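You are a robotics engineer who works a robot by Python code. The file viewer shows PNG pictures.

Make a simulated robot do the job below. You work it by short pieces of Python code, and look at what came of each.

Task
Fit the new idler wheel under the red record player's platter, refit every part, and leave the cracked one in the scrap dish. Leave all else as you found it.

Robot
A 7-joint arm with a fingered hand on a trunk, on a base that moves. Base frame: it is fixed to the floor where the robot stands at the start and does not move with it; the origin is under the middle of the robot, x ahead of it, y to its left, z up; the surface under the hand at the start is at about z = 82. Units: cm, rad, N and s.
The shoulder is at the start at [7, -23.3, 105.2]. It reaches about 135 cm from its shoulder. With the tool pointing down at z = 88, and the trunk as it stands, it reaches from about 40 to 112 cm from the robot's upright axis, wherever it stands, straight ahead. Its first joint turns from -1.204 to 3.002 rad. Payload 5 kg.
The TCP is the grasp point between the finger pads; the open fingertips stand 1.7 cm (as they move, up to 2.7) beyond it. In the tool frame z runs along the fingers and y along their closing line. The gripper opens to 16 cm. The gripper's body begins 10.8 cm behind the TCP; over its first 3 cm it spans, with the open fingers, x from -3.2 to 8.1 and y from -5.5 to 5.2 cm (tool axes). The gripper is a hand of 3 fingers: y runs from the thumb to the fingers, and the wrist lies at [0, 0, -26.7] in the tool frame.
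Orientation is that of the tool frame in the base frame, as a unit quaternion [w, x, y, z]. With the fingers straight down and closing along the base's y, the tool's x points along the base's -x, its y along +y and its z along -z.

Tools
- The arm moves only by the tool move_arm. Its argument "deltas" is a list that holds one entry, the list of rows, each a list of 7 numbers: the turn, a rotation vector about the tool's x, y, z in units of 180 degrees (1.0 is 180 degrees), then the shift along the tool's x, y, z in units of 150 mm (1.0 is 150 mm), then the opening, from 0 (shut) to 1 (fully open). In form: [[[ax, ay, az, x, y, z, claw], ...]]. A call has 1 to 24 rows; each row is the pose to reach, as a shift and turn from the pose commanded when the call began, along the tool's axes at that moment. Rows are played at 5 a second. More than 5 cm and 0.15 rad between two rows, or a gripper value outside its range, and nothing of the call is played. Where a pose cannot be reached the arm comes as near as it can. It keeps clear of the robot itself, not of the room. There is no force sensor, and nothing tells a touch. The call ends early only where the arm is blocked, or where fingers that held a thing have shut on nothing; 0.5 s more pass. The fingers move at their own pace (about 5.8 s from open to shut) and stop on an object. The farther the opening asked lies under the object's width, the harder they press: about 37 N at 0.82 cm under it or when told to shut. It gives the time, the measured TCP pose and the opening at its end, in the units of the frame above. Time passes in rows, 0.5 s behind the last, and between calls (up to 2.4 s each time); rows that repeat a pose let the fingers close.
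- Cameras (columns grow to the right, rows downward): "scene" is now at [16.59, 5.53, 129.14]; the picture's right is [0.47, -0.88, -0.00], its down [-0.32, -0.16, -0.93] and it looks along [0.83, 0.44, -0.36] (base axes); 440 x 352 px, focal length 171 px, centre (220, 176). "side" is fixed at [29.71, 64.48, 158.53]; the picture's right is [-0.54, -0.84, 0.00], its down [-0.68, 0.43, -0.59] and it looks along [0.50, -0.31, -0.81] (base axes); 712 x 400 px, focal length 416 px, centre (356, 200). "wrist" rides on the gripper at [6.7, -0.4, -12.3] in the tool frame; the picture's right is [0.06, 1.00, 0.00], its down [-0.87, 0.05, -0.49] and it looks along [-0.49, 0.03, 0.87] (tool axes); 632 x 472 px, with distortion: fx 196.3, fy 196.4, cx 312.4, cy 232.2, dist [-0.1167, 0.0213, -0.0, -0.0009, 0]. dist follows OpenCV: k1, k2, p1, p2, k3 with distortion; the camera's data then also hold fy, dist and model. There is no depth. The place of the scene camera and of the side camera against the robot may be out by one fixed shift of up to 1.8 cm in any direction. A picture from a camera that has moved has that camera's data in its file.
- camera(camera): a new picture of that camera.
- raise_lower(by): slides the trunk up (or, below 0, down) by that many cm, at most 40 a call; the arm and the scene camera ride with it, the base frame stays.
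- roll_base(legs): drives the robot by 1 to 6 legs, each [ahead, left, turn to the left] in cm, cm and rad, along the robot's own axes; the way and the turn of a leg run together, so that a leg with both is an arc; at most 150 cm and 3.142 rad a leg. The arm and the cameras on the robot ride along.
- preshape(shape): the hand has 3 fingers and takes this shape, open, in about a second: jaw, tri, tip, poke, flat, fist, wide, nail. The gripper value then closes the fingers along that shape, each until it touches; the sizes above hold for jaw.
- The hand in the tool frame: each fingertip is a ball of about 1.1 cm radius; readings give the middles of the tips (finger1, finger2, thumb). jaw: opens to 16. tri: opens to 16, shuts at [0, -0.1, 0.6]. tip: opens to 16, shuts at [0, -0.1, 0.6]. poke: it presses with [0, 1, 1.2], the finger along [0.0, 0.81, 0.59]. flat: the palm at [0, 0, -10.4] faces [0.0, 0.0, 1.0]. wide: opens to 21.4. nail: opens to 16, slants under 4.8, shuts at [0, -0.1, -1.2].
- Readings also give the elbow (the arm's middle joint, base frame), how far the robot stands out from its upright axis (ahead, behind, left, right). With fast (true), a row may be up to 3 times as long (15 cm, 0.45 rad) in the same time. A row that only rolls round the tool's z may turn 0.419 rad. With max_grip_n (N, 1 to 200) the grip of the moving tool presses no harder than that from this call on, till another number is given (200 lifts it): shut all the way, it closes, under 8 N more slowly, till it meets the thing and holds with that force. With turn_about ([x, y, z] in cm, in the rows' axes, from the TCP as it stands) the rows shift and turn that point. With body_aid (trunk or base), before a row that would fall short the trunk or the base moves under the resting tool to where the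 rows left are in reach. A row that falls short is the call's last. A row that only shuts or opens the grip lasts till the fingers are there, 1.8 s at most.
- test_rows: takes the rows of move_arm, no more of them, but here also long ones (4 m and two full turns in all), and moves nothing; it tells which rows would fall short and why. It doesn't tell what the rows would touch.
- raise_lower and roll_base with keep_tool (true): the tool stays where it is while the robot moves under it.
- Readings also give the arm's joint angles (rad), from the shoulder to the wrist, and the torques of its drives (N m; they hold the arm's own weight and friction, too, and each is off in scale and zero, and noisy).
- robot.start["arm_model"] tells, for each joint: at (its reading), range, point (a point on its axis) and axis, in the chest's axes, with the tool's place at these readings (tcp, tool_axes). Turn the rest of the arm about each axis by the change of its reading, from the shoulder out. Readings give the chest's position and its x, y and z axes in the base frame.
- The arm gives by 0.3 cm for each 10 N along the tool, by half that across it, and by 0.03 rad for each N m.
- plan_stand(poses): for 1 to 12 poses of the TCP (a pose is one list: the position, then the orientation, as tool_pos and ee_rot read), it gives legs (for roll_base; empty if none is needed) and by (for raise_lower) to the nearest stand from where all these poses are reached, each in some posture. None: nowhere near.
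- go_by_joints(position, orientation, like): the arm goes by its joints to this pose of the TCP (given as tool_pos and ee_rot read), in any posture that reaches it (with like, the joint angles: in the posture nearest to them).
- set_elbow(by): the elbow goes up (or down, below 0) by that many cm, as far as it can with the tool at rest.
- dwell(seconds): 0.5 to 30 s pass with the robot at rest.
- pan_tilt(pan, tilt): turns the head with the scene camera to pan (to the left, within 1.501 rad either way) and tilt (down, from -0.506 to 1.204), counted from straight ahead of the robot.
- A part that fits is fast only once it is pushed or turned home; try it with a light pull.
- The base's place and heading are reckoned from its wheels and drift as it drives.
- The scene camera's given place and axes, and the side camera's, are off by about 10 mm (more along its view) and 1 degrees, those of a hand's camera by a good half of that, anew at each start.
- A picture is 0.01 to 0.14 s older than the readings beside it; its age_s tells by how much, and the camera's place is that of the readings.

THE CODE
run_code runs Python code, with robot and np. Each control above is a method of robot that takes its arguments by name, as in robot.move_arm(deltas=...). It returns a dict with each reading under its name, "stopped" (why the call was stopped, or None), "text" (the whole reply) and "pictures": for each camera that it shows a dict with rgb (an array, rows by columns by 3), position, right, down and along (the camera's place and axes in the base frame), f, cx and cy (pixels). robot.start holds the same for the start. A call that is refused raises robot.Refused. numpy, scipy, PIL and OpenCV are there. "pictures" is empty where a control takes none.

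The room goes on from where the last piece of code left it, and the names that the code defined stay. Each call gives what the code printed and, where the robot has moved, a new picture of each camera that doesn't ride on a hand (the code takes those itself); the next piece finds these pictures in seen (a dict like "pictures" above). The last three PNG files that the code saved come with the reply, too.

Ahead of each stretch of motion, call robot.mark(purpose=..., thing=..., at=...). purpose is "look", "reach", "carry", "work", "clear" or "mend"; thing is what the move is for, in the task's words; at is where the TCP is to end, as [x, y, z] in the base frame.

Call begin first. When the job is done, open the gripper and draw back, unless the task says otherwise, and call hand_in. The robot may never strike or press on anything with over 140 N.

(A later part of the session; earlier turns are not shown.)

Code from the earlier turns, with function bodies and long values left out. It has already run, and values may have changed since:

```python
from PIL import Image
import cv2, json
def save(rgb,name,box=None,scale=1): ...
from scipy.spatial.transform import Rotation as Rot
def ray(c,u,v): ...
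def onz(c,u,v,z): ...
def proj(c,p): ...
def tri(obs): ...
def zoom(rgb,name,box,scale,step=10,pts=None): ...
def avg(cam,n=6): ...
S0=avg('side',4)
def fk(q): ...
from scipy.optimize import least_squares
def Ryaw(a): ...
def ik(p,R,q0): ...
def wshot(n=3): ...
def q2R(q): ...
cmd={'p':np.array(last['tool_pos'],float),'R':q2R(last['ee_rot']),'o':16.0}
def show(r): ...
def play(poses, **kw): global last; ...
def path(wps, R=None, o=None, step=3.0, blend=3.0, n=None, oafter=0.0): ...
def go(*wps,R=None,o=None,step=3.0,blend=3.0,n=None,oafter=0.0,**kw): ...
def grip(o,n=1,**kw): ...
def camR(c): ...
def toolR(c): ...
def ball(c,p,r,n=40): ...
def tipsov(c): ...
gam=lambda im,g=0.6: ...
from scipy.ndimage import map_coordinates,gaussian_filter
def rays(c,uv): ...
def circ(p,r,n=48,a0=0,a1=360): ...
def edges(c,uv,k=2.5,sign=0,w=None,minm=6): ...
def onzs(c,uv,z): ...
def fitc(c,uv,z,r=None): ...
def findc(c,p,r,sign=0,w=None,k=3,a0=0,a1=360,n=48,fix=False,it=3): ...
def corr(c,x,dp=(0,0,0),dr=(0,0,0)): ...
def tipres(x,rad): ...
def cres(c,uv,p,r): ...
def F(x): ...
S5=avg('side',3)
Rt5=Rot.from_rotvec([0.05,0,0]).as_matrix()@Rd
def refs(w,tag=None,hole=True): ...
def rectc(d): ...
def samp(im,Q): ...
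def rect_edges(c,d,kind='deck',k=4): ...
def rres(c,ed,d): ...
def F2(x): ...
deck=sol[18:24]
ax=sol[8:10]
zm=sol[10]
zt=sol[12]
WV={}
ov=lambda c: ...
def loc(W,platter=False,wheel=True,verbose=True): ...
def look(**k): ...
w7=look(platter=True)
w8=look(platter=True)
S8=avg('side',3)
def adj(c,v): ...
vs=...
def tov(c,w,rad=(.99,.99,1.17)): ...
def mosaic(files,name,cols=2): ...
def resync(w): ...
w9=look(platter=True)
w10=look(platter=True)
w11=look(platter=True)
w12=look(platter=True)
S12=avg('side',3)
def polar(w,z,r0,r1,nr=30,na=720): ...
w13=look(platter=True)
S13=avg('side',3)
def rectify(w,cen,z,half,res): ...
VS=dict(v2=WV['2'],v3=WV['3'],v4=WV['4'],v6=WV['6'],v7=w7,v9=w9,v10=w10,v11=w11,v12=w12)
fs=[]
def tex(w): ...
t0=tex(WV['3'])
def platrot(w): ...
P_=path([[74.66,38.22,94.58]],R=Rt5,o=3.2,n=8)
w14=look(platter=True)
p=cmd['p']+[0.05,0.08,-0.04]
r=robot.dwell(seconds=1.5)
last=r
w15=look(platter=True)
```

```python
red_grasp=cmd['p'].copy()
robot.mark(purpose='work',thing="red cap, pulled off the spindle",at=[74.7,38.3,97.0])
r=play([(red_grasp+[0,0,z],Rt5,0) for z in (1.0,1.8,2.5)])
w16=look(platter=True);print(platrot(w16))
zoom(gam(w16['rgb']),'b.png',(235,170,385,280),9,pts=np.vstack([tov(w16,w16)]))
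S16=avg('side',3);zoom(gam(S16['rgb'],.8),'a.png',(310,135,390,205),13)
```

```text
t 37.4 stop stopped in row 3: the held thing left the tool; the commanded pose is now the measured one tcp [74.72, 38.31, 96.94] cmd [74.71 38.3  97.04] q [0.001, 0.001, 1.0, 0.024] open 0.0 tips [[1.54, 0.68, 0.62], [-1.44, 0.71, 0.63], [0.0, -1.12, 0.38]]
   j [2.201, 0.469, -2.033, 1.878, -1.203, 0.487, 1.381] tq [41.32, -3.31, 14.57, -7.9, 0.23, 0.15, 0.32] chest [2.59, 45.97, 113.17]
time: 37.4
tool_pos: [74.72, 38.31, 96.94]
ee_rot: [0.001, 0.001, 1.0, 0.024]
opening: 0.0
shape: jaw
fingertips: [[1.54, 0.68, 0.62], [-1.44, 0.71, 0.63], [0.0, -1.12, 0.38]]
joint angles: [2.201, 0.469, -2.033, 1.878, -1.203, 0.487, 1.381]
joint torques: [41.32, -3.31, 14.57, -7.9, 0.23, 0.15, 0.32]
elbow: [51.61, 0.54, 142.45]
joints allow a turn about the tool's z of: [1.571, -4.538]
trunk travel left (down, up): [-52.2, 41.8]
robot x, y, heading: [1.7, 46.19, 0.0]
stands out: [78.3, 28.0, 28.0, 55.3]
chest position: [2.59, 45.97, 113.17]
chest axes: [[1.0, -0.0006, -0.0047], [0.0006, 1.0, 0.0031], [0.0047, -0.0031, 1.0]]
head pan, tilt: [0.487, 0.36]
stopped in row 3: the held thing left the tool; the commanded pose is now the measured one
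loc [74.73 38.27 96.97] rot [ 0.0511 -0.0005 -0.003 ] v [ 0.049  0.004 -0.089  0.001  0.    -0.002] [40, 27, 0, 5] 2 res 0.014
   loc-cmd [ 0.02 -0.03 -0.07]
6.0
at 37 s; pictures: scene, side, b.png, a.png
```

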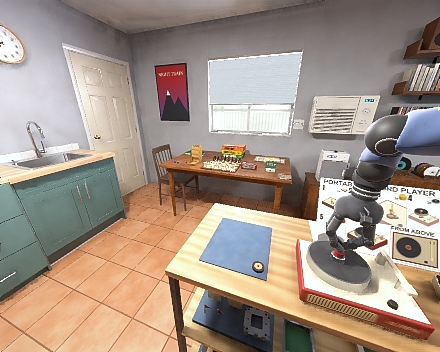

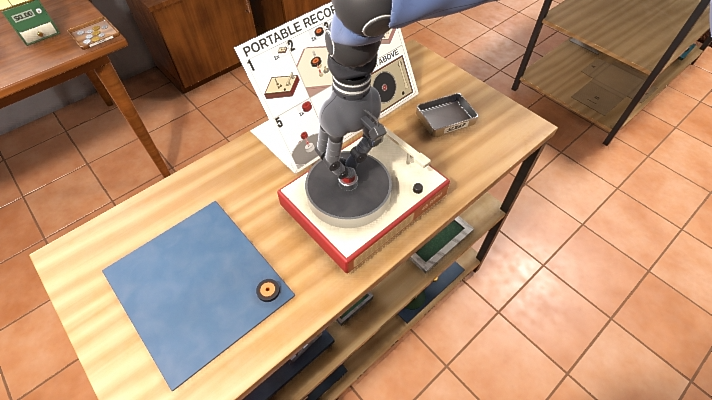

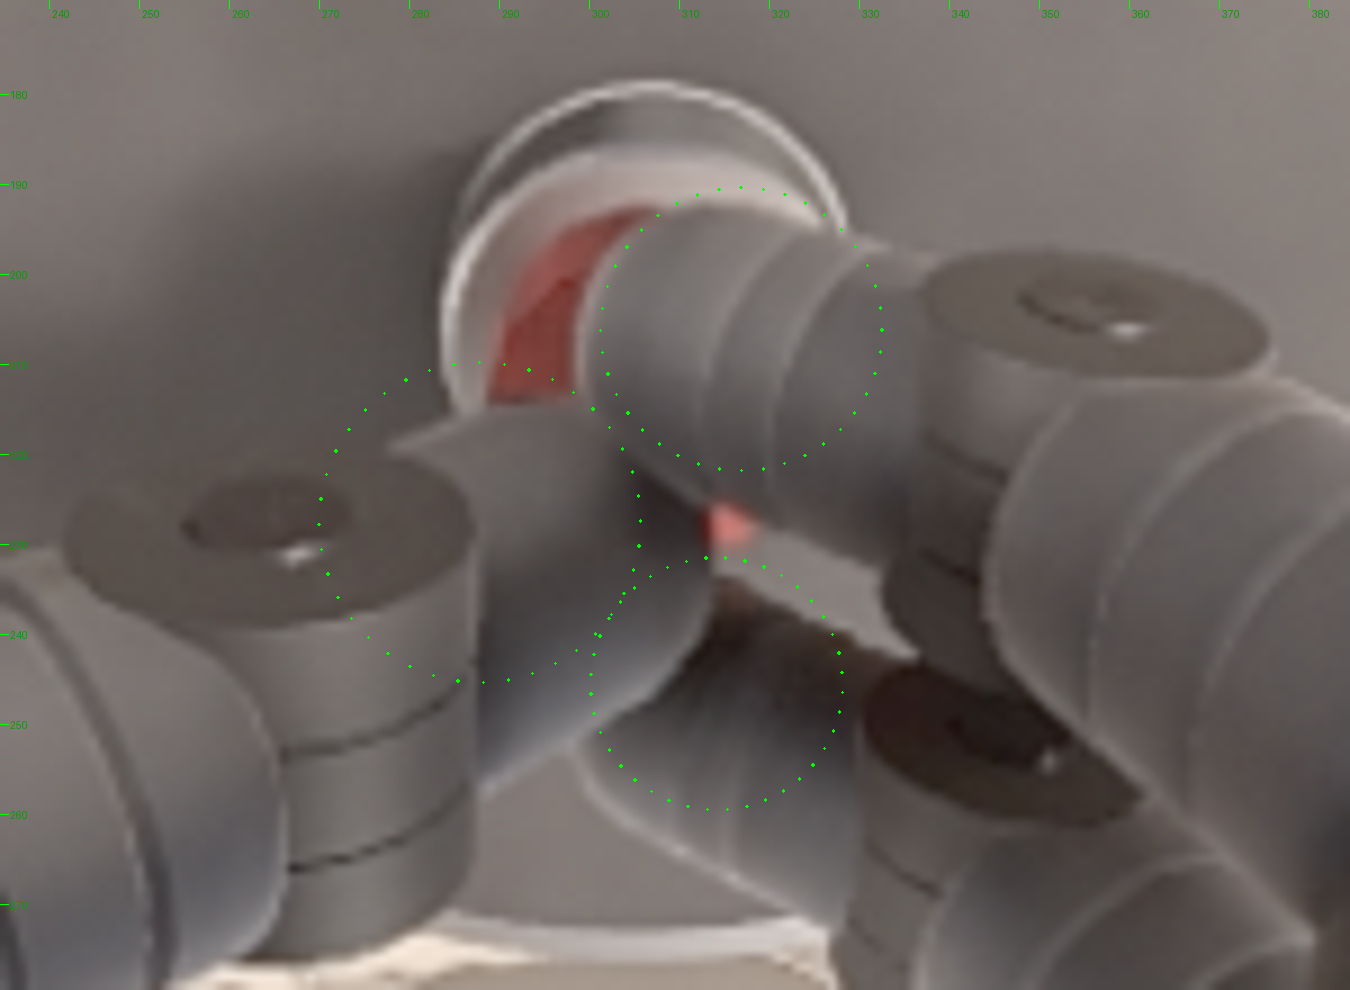

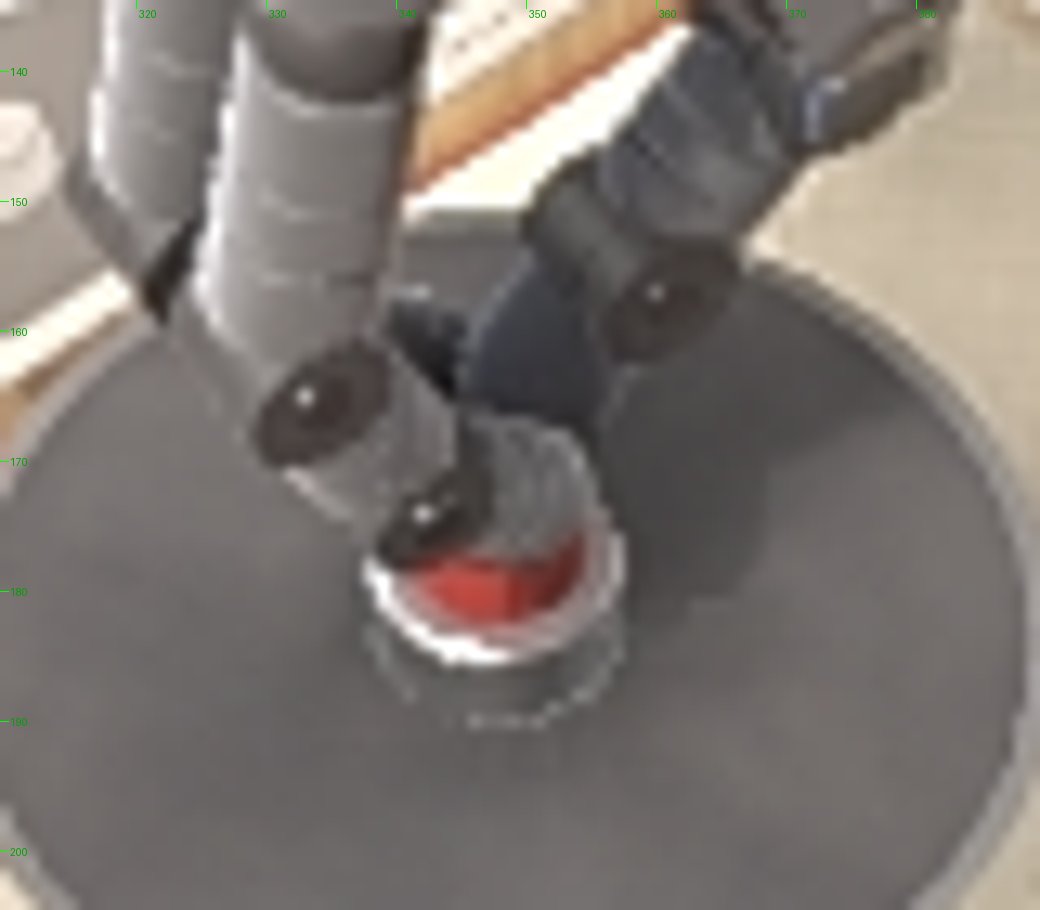

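```python
zoom(np.abs(S16['rgb']-S0['rgb'])*4,'c.png',(240,100,490,310),3,0)
# card plane from wrist views
A_=tri([(WV['1'],288,203),(WV['2'],334,258.5)]);print(A_)
B_=tri([(WV['1'],184,317),(WV['2'],240.5,388.5),(WV['6'],226.5,445.5)]);print(B_)
C_=tri([(WV['1'],230,267),(WV['2'],283.5,332),(WV['6'],277,372)]);print(C_)
D_=tri([(WV['1'],191,256.5),(WV['2'],238.3,318),(WV['6'],222.5,356)]);print(D_)
PP=np.array([A_[0],B_[0],C_[0],D_[0]]);nn=np.linalg.svd(PP-PP.mean(0))[2][2];nn*=np.sign(nn[2]);print(nn)
eu=np.cross([0,0,1],nn);eu/=np.linalg.norm(eu);ev=np.cross(nn,eu);print(eu,ev)
def cardim(w,u0,u1,v0,v1,res):
    U,Vv=np.meshgrid(np.arange(u0,u1,res),np.arange(v1,v0,-res));Pp=B_[0]+U[...,None]*eu+Vv[...,None]*ev
    Q=proj(w,Pp.reshape(-1,3)).reshape(*U.shape,2)
    return np.stack([map_coordinates(w['rgb'][...,k].astype(float),[Q[...,1],Q[...,0]],order=3,mode='nearest') for k in range(3)],-1).astype(np.float32)
def stack(ws,*a):
    ims=[cardim(w,*a) for w in ws];out=[ims[0]]
    for im in ims[1:]:
        try:
            _,M=cv2.findTransformECC(ims[0].mean(-1),im.mean(-1),np.eye(2,3,dtype=np.float32),cv2.MOTION_AFFINE,(3,80,1e-5),None,9)
            out.append(cv2.warpAffine(im,M,im.shape[1::-1],flags=cv2.INTER_CUBIC|cv2.WARP_INVERSE_MAP,borderMode=cv2.BORDER_REPLICATE))
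        except Exception as e: print('x')
    m=np.mean(out,0);return np.clip(m+1.2*(m-gaussian_filter(m,(6,6,0))),0,255)
ws=[WV['5'],w8,w16,w13,WV['3'],WV['4'],WV['6'],w12]
save(stack(ws,-5,5,-5,5,.01),'a.png');save(stack(ws,-15,-5,-19,-7,.012),'b.png')
```

```text
(array([89.73381995, 43.73770513, 82.73473192]), [np.float64(0.14283967062911523), np.float64(0.14283967062912084)])
(array([101.96839315,  29.88021123, 100.35617488]), [np.float64(0.0977688319295017), np.float64(0.08003634015399032), np.float64(0.030474615379586154)])
(array([97.19477362, 35.53036902, 93.42636893]), [np.float64(0.01161421501993436), np.float64(0.019365707394899116), np.float64(0.011545580900888575)])
(array([97.17692244, 27.613589  , 91.50096933]), [np.float64(0.05303595547694785), np.float64(0.052315812190444844), np.float64(0.04796315794644108)])
[-0.85790446 -0.1239372   0.49863765]
[ 0.14298073 -0.98972547  0.        ] [0.49351439 0.07129557 0.86681053]
at 37 s; pictures: c.png, a.png, b.png
```

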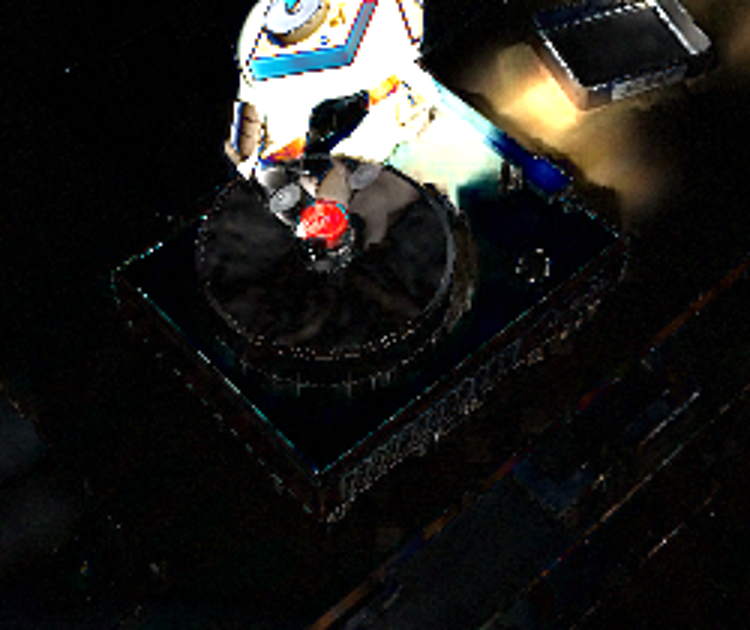

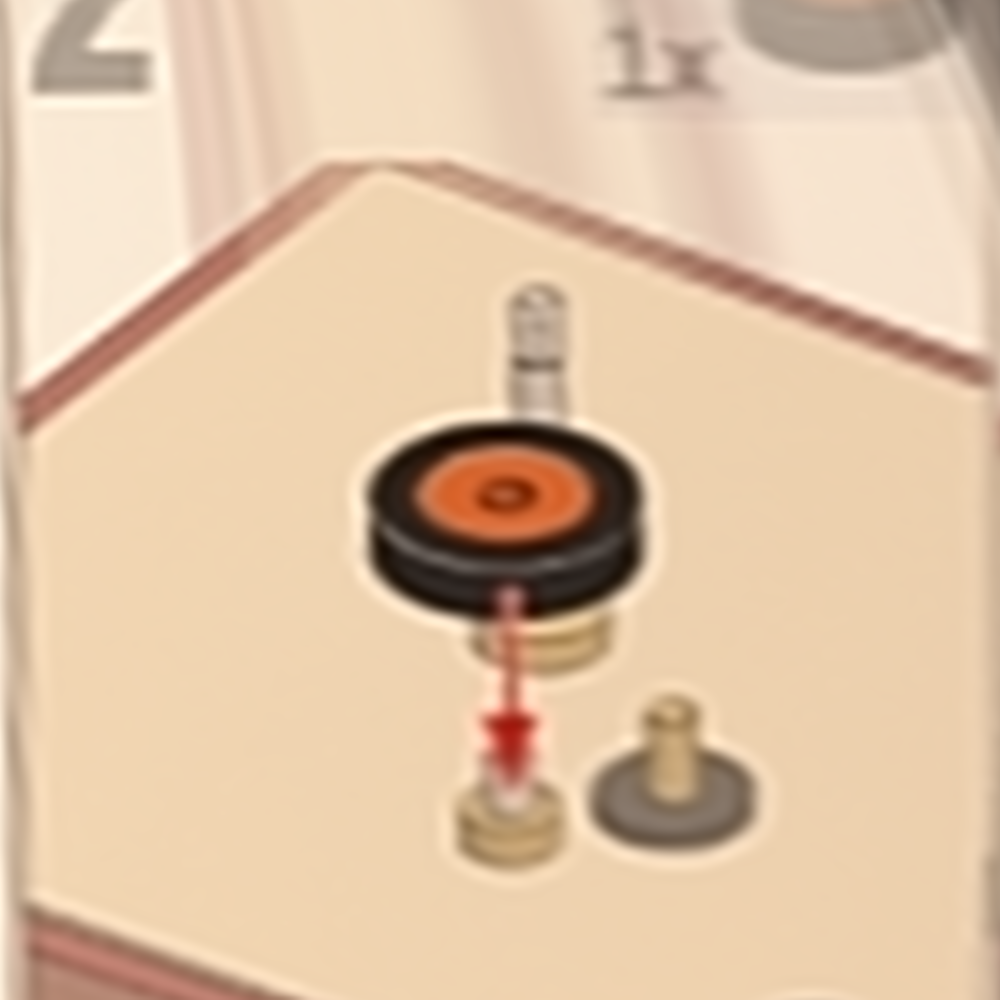

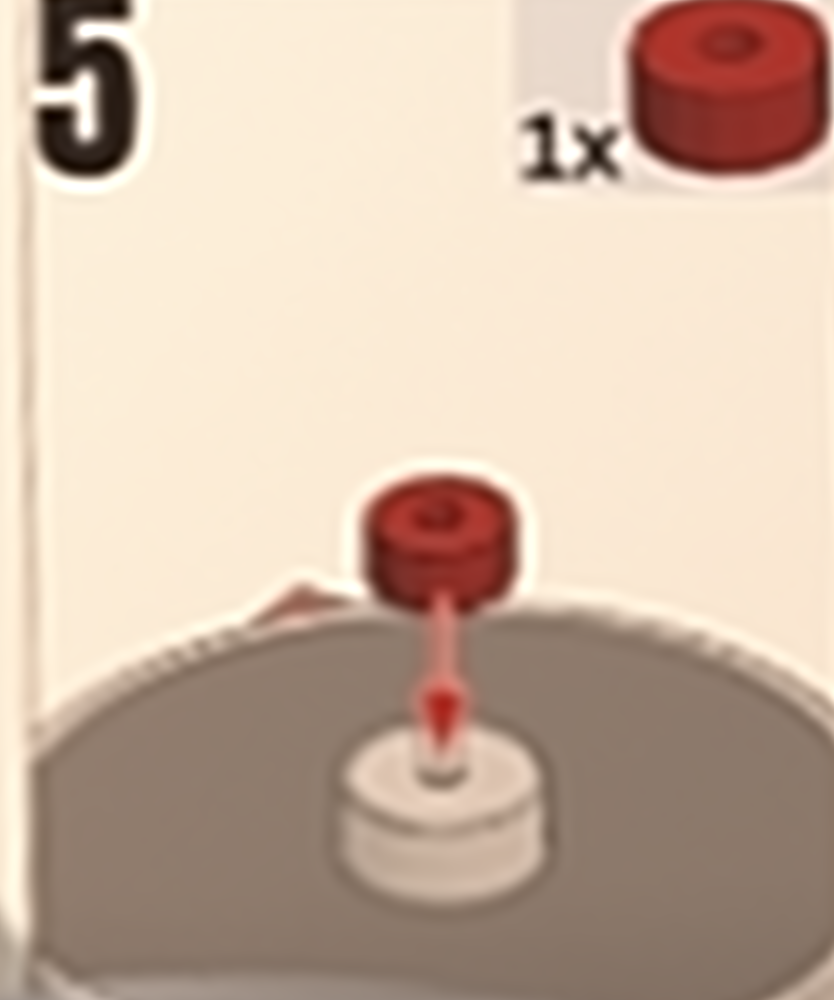

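```python
def deckshift(S):
    c=adj(S,vs);ed=rect_edges(c,deck,k=3)
    s=least_squares(lambda v:rres(c,ed,deck+[v[0],v[1],v[2],.042,.042,0])/.05,np.zeros(3),loss='soft_l1');return s.x.round(4)
for S in (S0,S5,S8,S12,S13,S16): print(deckshift(S))
resync(w16)
robot.mark(purpose='mend',thing="red cap, gripped anew to ease it off with a turn",at=[74.66,38.28,94.6])
p0=cmd['p'].copy()
r=play([(p0,cmd['R'],3.0)]+path([[74.66,38.27,94.55]],R=Rt5,o=3.0,n=5))
r=grip(0,8)
w17=look(platter=True);print(platrot(w17))
zoom(gam(w17['rgb']),'b.png',(235,170,385,280),9,pts=np.vstack([tov(w17,w17),ov(w17)]))
```

```text
[-0.0031  0.0196  0.0003]
[0.0096 0.0206 0.0005]
[0.0052 0.0209 0.0003]
[0.0083 0.0202 0.0003]
[-0.0009  0.004   0.0004]
[-0.003   0.0019  0.0007]
t 39.5 stop None tcp [74.58, 38.29, 94.59] cmd [74.66 38.27 94.55] q [0.001, 0.001, 1.0, 0.024] open 2.77 tips [[1.52, 2.5, 0.69], [-1.53, 2.6, 0.71], [-0.04, -2.69, 0.53]]
   j [2.169, 0.473, -2.037, 1.888, -1.189, 0.45, 1.391] tq [41.22, -3.6, 15.29, -8.66, 0.35, -0.03, 0.19] chest [2.59, 45.97, 113.16]
t 42.1 stop None tcp [74.5, 38.26, 94.62] cmd [74.66 38.27 94.55] q [0.001, 0.003, 1.0, 0.029] open 1.81 tips [[1.51, 1.75, 0.6], [-1.54, 1.93, 0.55], [0.02, -2.01, 0.38]]
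   j [2.168, 0.478, -2.035, 1.89, -1.185, 0.45, 1.393] tq [40.99, -4.41, 14.77, -9.93, 0.57, -0.84, 0.13] chest [2.37, 45.88, 113.12]
loc [74.58 38.32 94.66] rot [ 0.059  -0.0006 -0.005 ] v [-0.065  0.038  0.005  0.001 -0.001 -0.001] [40, 18, 6, 18] 2 res 0.012
   loc-cmd [-0.08  0.05  0.11]
7.0
at 42 s; pictures: scene, side, b.png
```

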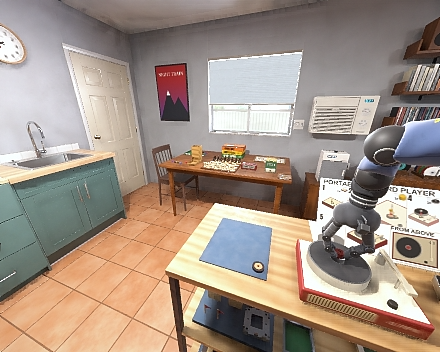

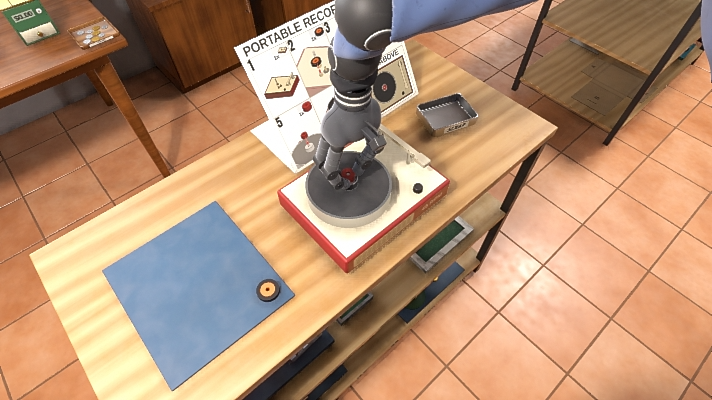

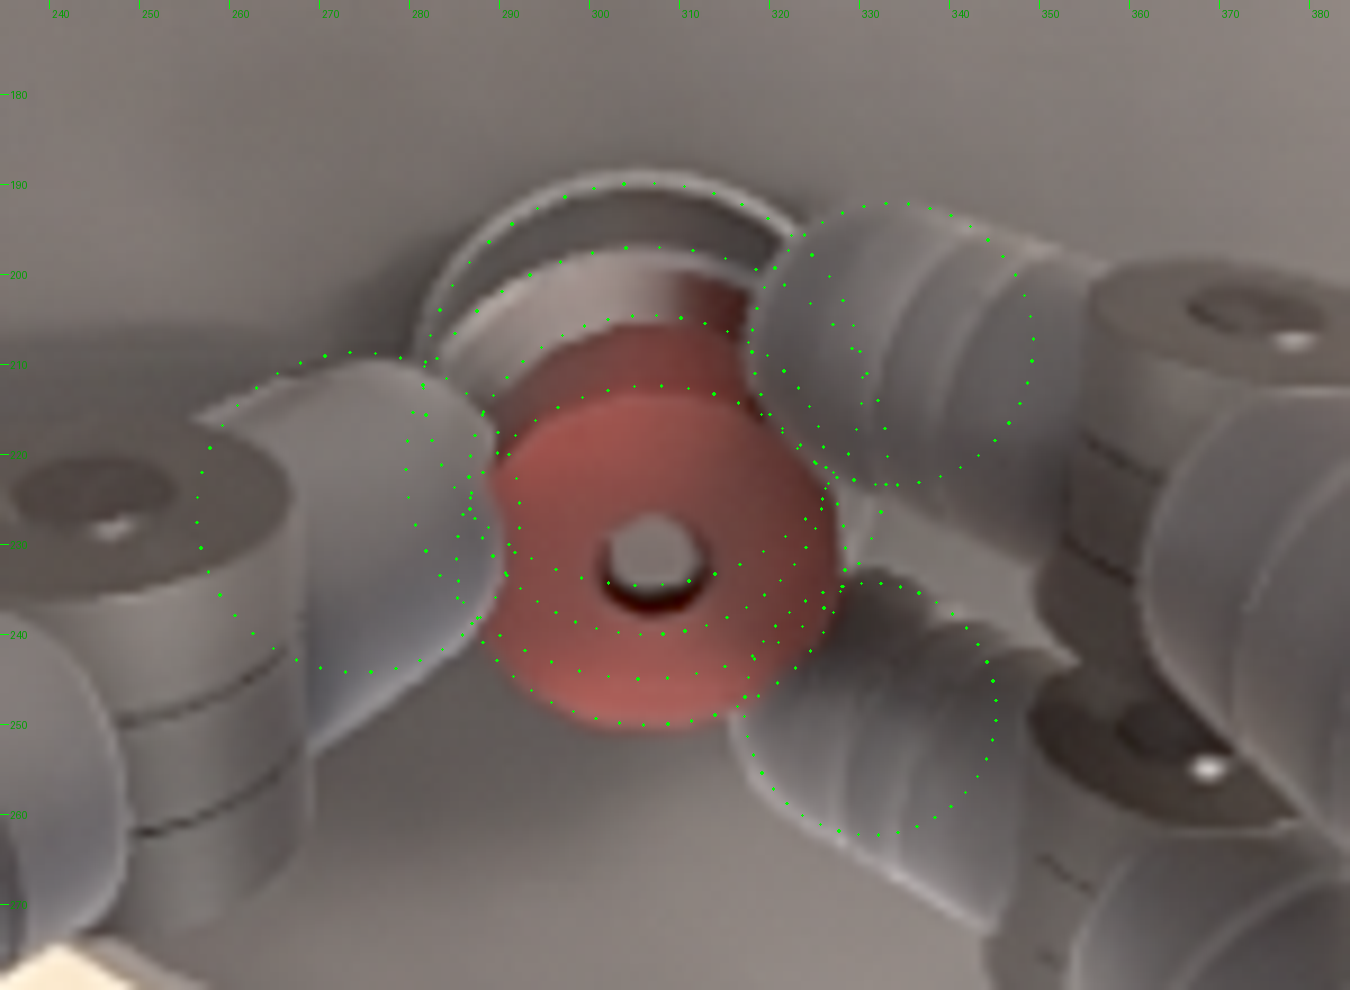

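```python
def twist(a,dz,n,cen=None):
    cen=np.r_[ax,0] if cen is None else cen
    p0,R0=cmd['p'].copy(),cmd['R'].copy();out=[]
    for k in range(1,n+1):
        Rz=Rot.from_rotvec([0,0,a*k/n]).as_matrix();out.append((cen+Rz@(p0-cen)+[0,0,dz*k/n],Rz@R0,cmd['o']))
    return out
red_grasp=cmd['p'].copy()
robot.mark(purpose='work',thing="red cap, eased off the spindle with a turn",at=[74.7,38.3,95.0])
r=play(twist(0.42,0.15,3))
w18=look(platter=True);print(Rot.from_matrix(w18['Rt']@cmd['R'].T).as_rotvec().round(4),platrot(w18))
zoom(gam(w18['rgb']),'b.png',(235,170,385,280),9,pts=np.vstack([tov(w18,w18),ov(w18)]))
print(deckshift(avg('side',3)))
```

```text
t 43.1 stop None tcp [74.55, 38.25, 94.63] cmd [74.74 38.29 94.7 ] q [-0.005, -0.204, 0.979, 0.026] open 1.83 tips [[1.51, 1.75, 0.6], [-1.54, 1.93, 0.55], [0.03, -2.12, 0.41]]
   j [2.192, 0.456, -2.077, 1.876, -1.159, 0.489, 0.972] tq [41.23, -3.55, 15.24, -7.58, 0.85, 0.49, 0.18] chest [2.61, 45.95, 113.32]
loc [74.63 38.32 94.67] rot [0.056  0.0095 0.4081] v [-0.064  0.029  0.019  0.001 -0.    -0.005] [31, 14, 5, 1] 2 res 0.013
   loc-cmd [-0.12  0.03 -0.03]
[ 0.0067  0.0007 -0.0118] 15.0
[-0.0005  0.0024  0.0007]
at 43 s; pictures: scene, side, b.png
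```

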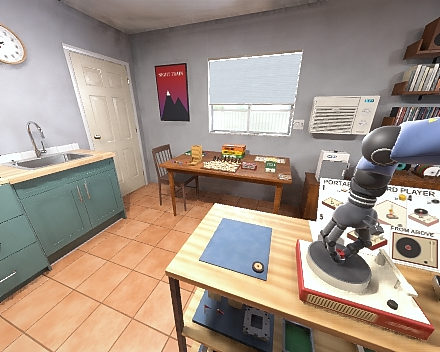

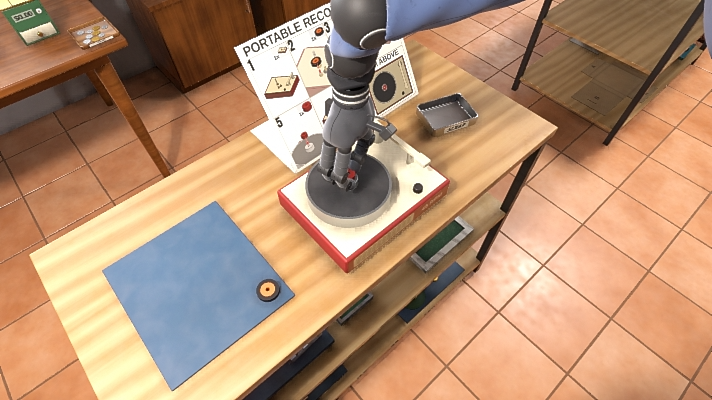

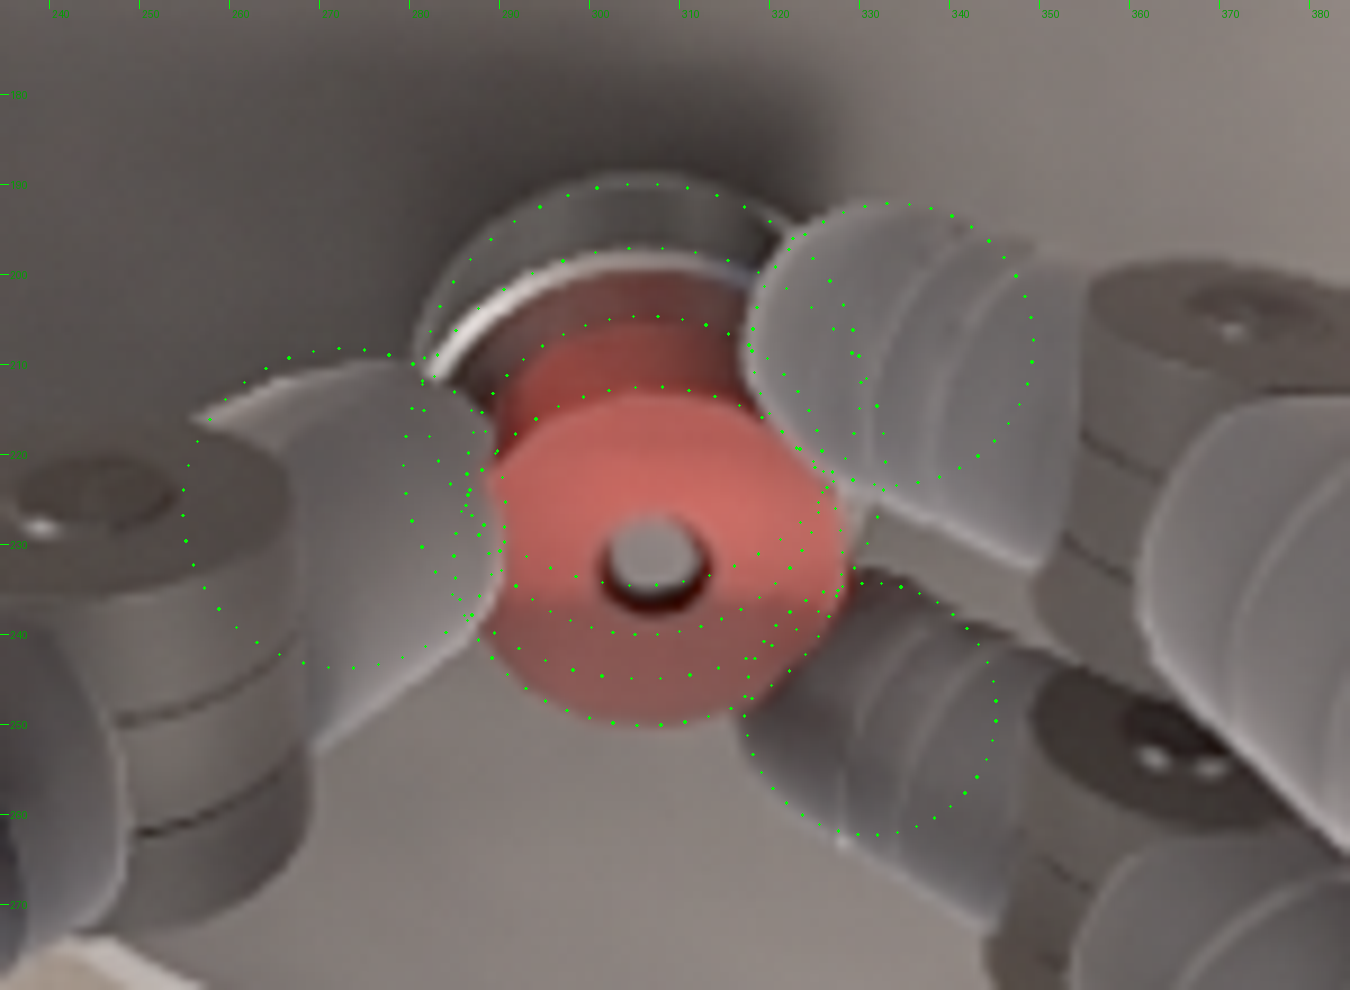

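```python
r=play(twist(1.3,0.25,9))
w19=look(platter=True);print(Rot.from_matrix(w19['Rt']@cmd['R'].T).as_rotvec().round(4))
zoom(gam(w19['rgb']),'b.png',(235,170,385,280),9,pts=np.vstack([tov(w19,w19),ov(w19)]))
S19=avg('side',3);print(deckshift(S19));zoom(gam(S19['rgb'],.8),'a.png',(290,115,410,235),8)
rows=[]
for w in [WV['1'],w17,w18,w19]:
    g=polar(w,zm,3.5,8,40).mean(-1);g=gaussian_filter(g,1.5)/gaussian_filter(g,(12,20),mode='nearest')
    rows+= [np.clip((g-1)*2500+128,0,255),np.zeros((3,720))]
Image.fromarray(np.vstack(rows).astype(np.uint8)).resize((1440,344)).save('c.png')
```

```text
t 45.3 stop None tcp [74.66, 38.48, 94.7] cmd [74.86 38.51 94.95] q [0.024, 0.757, -0.653, -0.018] open 1.75 tips [[1.46, 1.85, 0.64], [-1.47, 1.78, 0.66], [0.03, -2.12, 0.41]]
   j [2.292, 0.346, -2.241, 1.848, -1.045, 0.592, -0.307] tq [46.61, -2.14, 16.0, -12.9, 0.7, 0.23, 0.19] chest [2.6, 46.05, 113.23]
loc [74.83 38.54 94.71] rot [0.0444 0.0555 1.7054] v [ 0.051  0.073  0.     0.001  0.003 -0.013] [26, 4, 18, 0] 2 res 0.023
   loc-cmd [-0.03  0.03 -0.24]
[-0.0045  0.0122 -0.014 ]
[-0.0005  0.0025  0.0008]
at 45 s; pictures: scene, side, b.png, a.png, c.png
```

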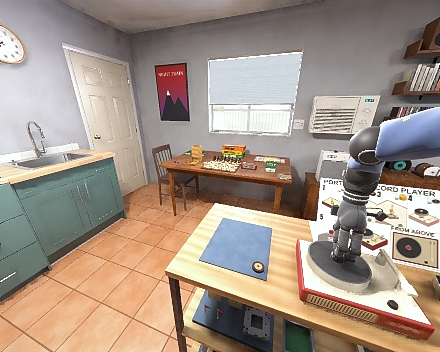

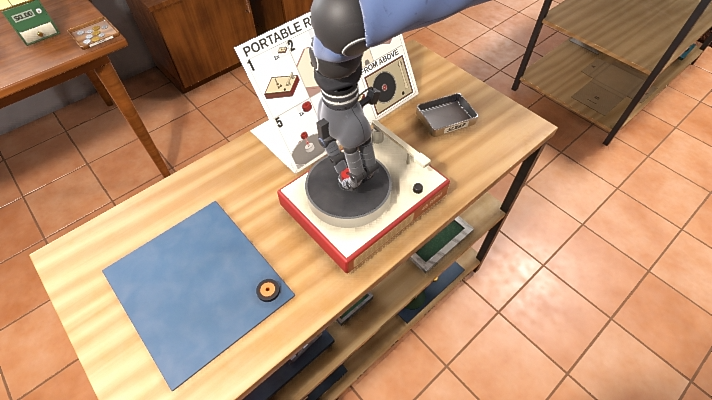

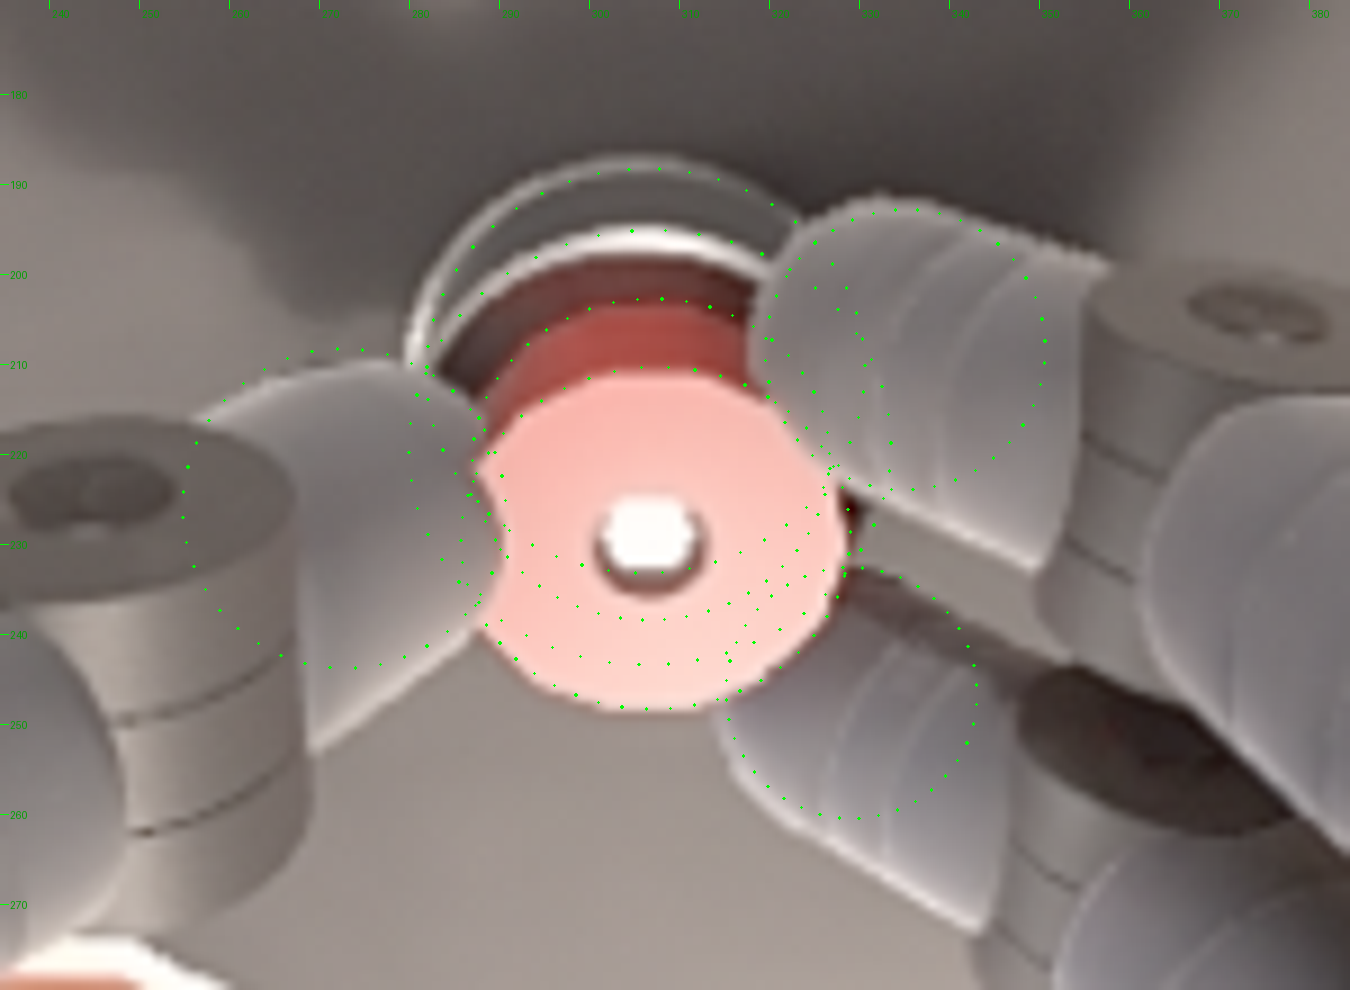

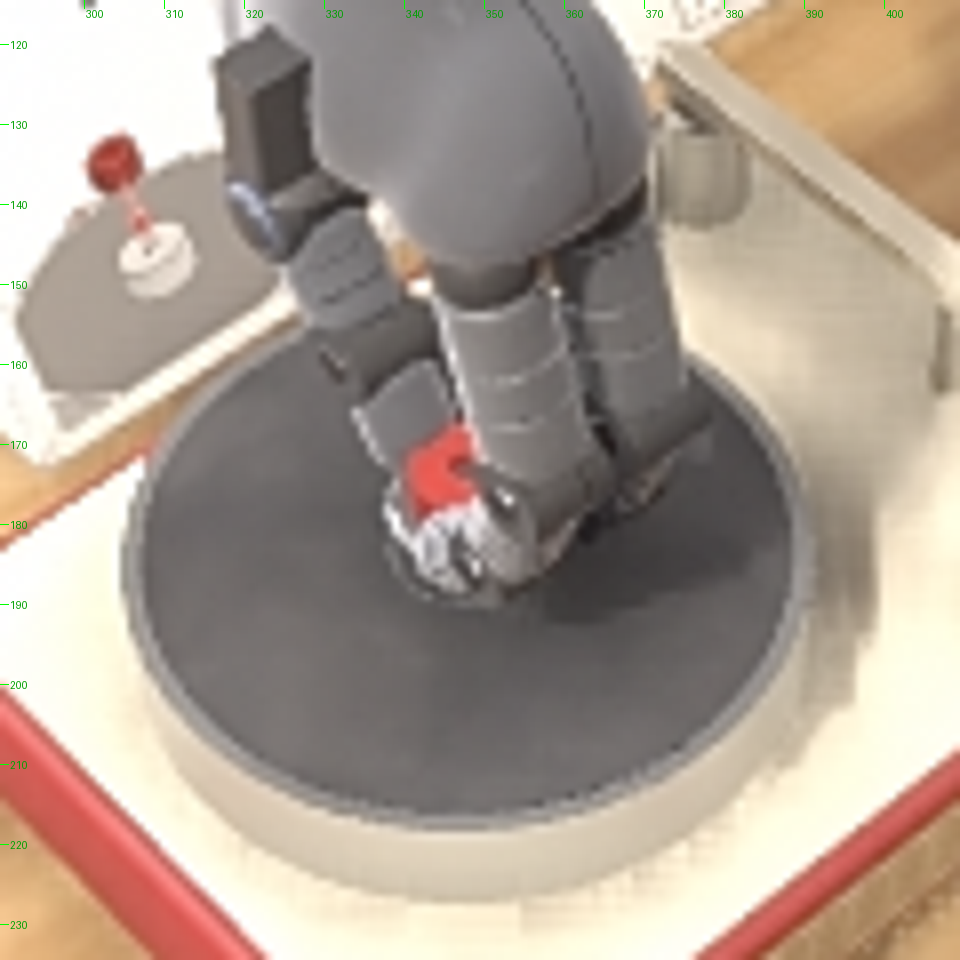

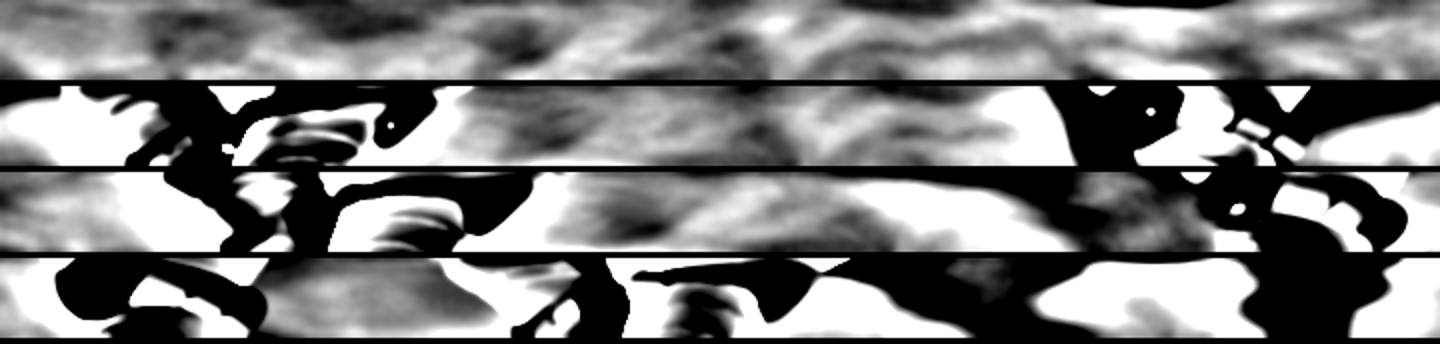

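```python
pz=cmd['p'].copy()
def fkz(r):
    p,R,_=fk(np.array(r['joint angles']));return (np.array(r['chest position'])+np.array(r['chest axes']).T@p).round(2)
print(fkz(last));shots=[]
for zc in (95.5,95.9):
    r=play([(np.r_[pz[:2],zc],cmd['R'],0)]);print(fkz(r));shots.append(wshot(1))
    if r['stopped'] or r['tool_pos'][2]>zc-0.3 or r['tool_pos'][2]>95.0: break
if not r['stopped'] and r['tool_pos'][2]<zc-0.3:
    r=play([(np.r_[pz[:2],94.7],cmd['R'],0)]);print(fkz(r));shots.append(wshot(1))
fs=[]
for k,W_ in enumerate(shots):
    w=loc(W_,platter=True);zoom(gam(w['rgb']),f't{k}.bmp',(255,175,365,275),6,pts=ov(w));fs.append(f't{k}.bmp')
mosaic(fs,'a.png');print(deckshift(avg('side',3)))
```

```text
[74.35 38.82 95.23]
t 45.8 stop None tcp [74.65, 38.67, 94.76] cmd [74.86 38.51 95.5 ] q [0.023, 0.756, -0.654, -0.018] open 1.72 tips [[1.46, 1.85, 0.64], [-1.48, 1.79, 0.57], [0.03, -2.12, 0.41]]
   j [2.293, 0.347, -2.238, 1.85, -1.047, 0.593, -0.304] tq [53.73, 0.01, 19.7, -17.65, 0.09, 0.01, 0.18] chest [2.73, 45.97, 113.35]
[74.34 38.81 95.41]
t 46.5 stop None tcp [74.84, 38.5, 96.01] cmd [74.86 38.51 95.9 ] q [0.019, 0.756, -0.654, -0.015] open 1.27 tips [[1.51, 1.3, 0.64], [-1.47, 1.13, 0.53], [-0.03, -1.11, 0.02]]
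   j [2.304, 0.351, -2.234, 1.85, -1.049, 0.595, -0.307] tq [42.81, -1.81, 13.13, -12.14, -0.18, 0.01, 0.13] chest [2.58, 46.02, 113.43]
[74.38 38.86 96.49]
loc [74.81 38.6  94.81] rot [0.0461 0.0562 1.7176] v [-0.016  0.031 -0.001  0.003  0.005  0.002] [26, 3, 19, 0] 2 res 0.016
loc [74.81 38.64 95.91] rot [0.038  0.0449 1.718 ] v [-0.058  0.126  0.037  0.001  0.003  0.   ] [27, 0, 23, 0] 2 res 0.013
[0.0009 0.0078 0.0009]
at 46 s; pictures: scene, side, a.png
```

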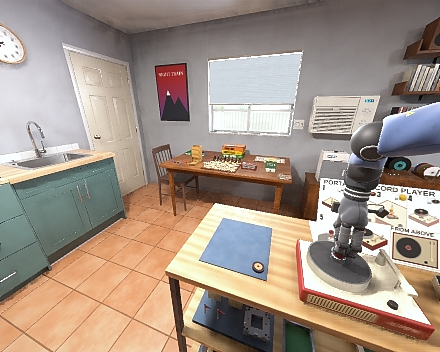

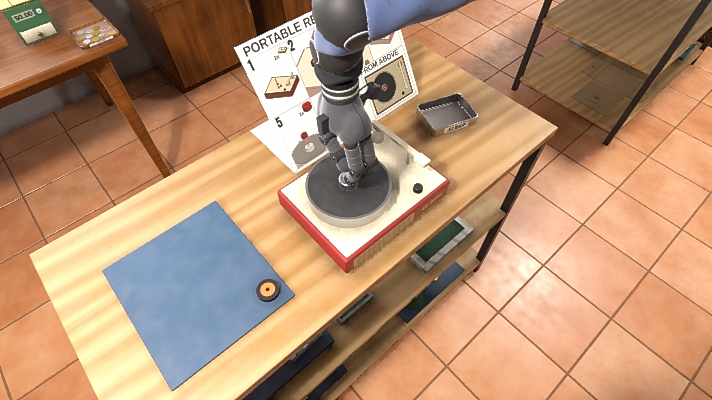

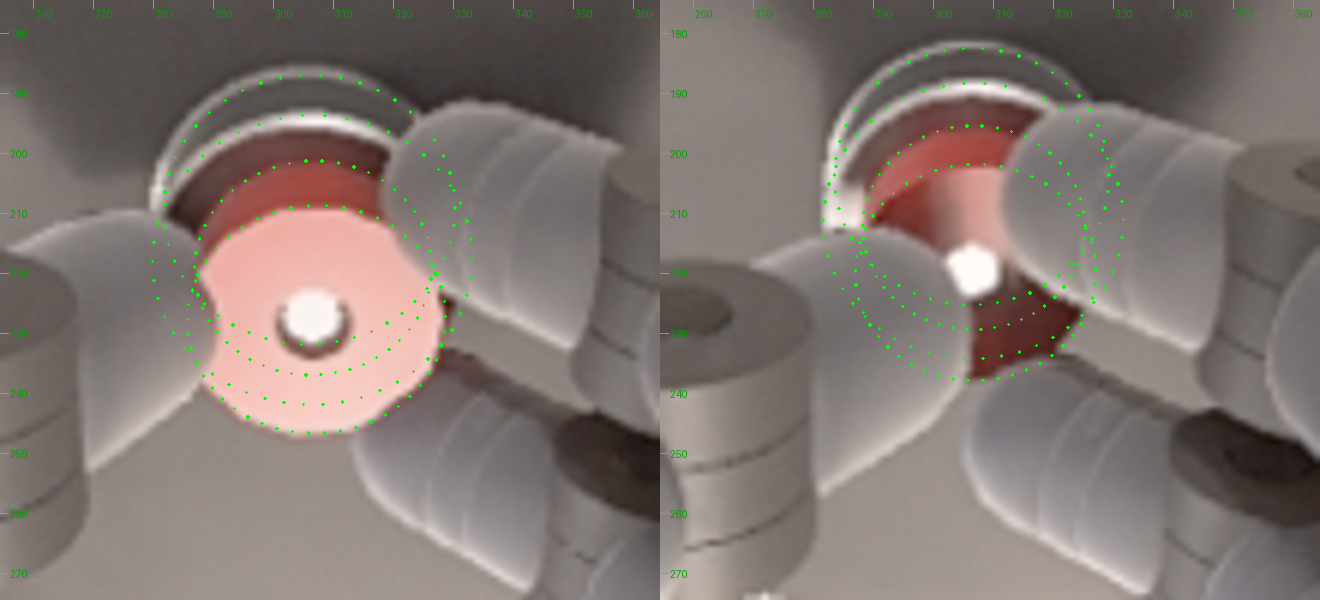

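```python
robot.mark(purpose='mend',thing="red cap, gripped anew just clear of the hub",at=[74.85,38.5,94.8])
p0=cmd['p'].copy()
r=play([(p0,cmd['R'],3.0)]+path([[74.88,38.45,94.82]],o=3.0,n=3))
w20=look(platter=True)
r=grip(0,8)
w21=look(platter=True)
fs=[]
for k,w in enumerate([w17,w19,w20,w21]):
    zoom(gam(w['rgb']),f't{k}.bmp',(235,180,385,275),5,pts=ov(w));fs.append(f't{k}.bmp')
mosaic(fs,'a.png')
```

```text
t 48.5 stop None tcp [74.89, 38.59, 94.84] cmd [74.88 38.45 94.82] q [0.02, 0.756, -0.654, -0.014] open 2.96 tips [[1.5, 2.59, 0.67], [-1.53, 2.57, 0.59], [0.02, -2.74, 0.53]]
   j [2.29, 0.351, -2.236, 1.852, -1.045, 0.581, -0.305] tq [41.51, -2.71, 11.95, -11.08, 0.16, 0.21, 0.23] chest [2.58, 46.02, 113.4]
loc [74.86 38.57 94.87] rot [0.0383 0.0467 1.7184] v [-0.074  0.02   0.048  0.001  0.003  0.003] [26, 4, 18, 0] 2 res 0.016
   loc-cmd [-0.02  0.12  0.05]
t 51.1 stop None tcp [74.91, 38.6, 94.82] cmd [74.88 38.45 94.82] q [0.024, 0.756, -0.654, -0.018] open 1.63 tips [[1.52, 1.91, 0.6], [-1.47, 1.8, 0.7], [-0.07, -1.91, 0.48]]
   j [2.288, 0.347, -2.238, 1.845, -1.049, 0.593, -0.309] tq [41.13, -0.79, 12.34, -9.09, -0.09, 0.35, 0.08] chest [2.62, 46.03, 113.4]
loc [74.86 38.56 94.81] rot [0.0445 0.0535 1.7172] v [-0.181  0.021  0.017  0.002  0.     0.   ] [26, 3, 19, 0] 2 res 0.01
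   loc-cmd [-0.02  0.11 -0.01]
at 51 s; pictures: scene, side, a.png
```

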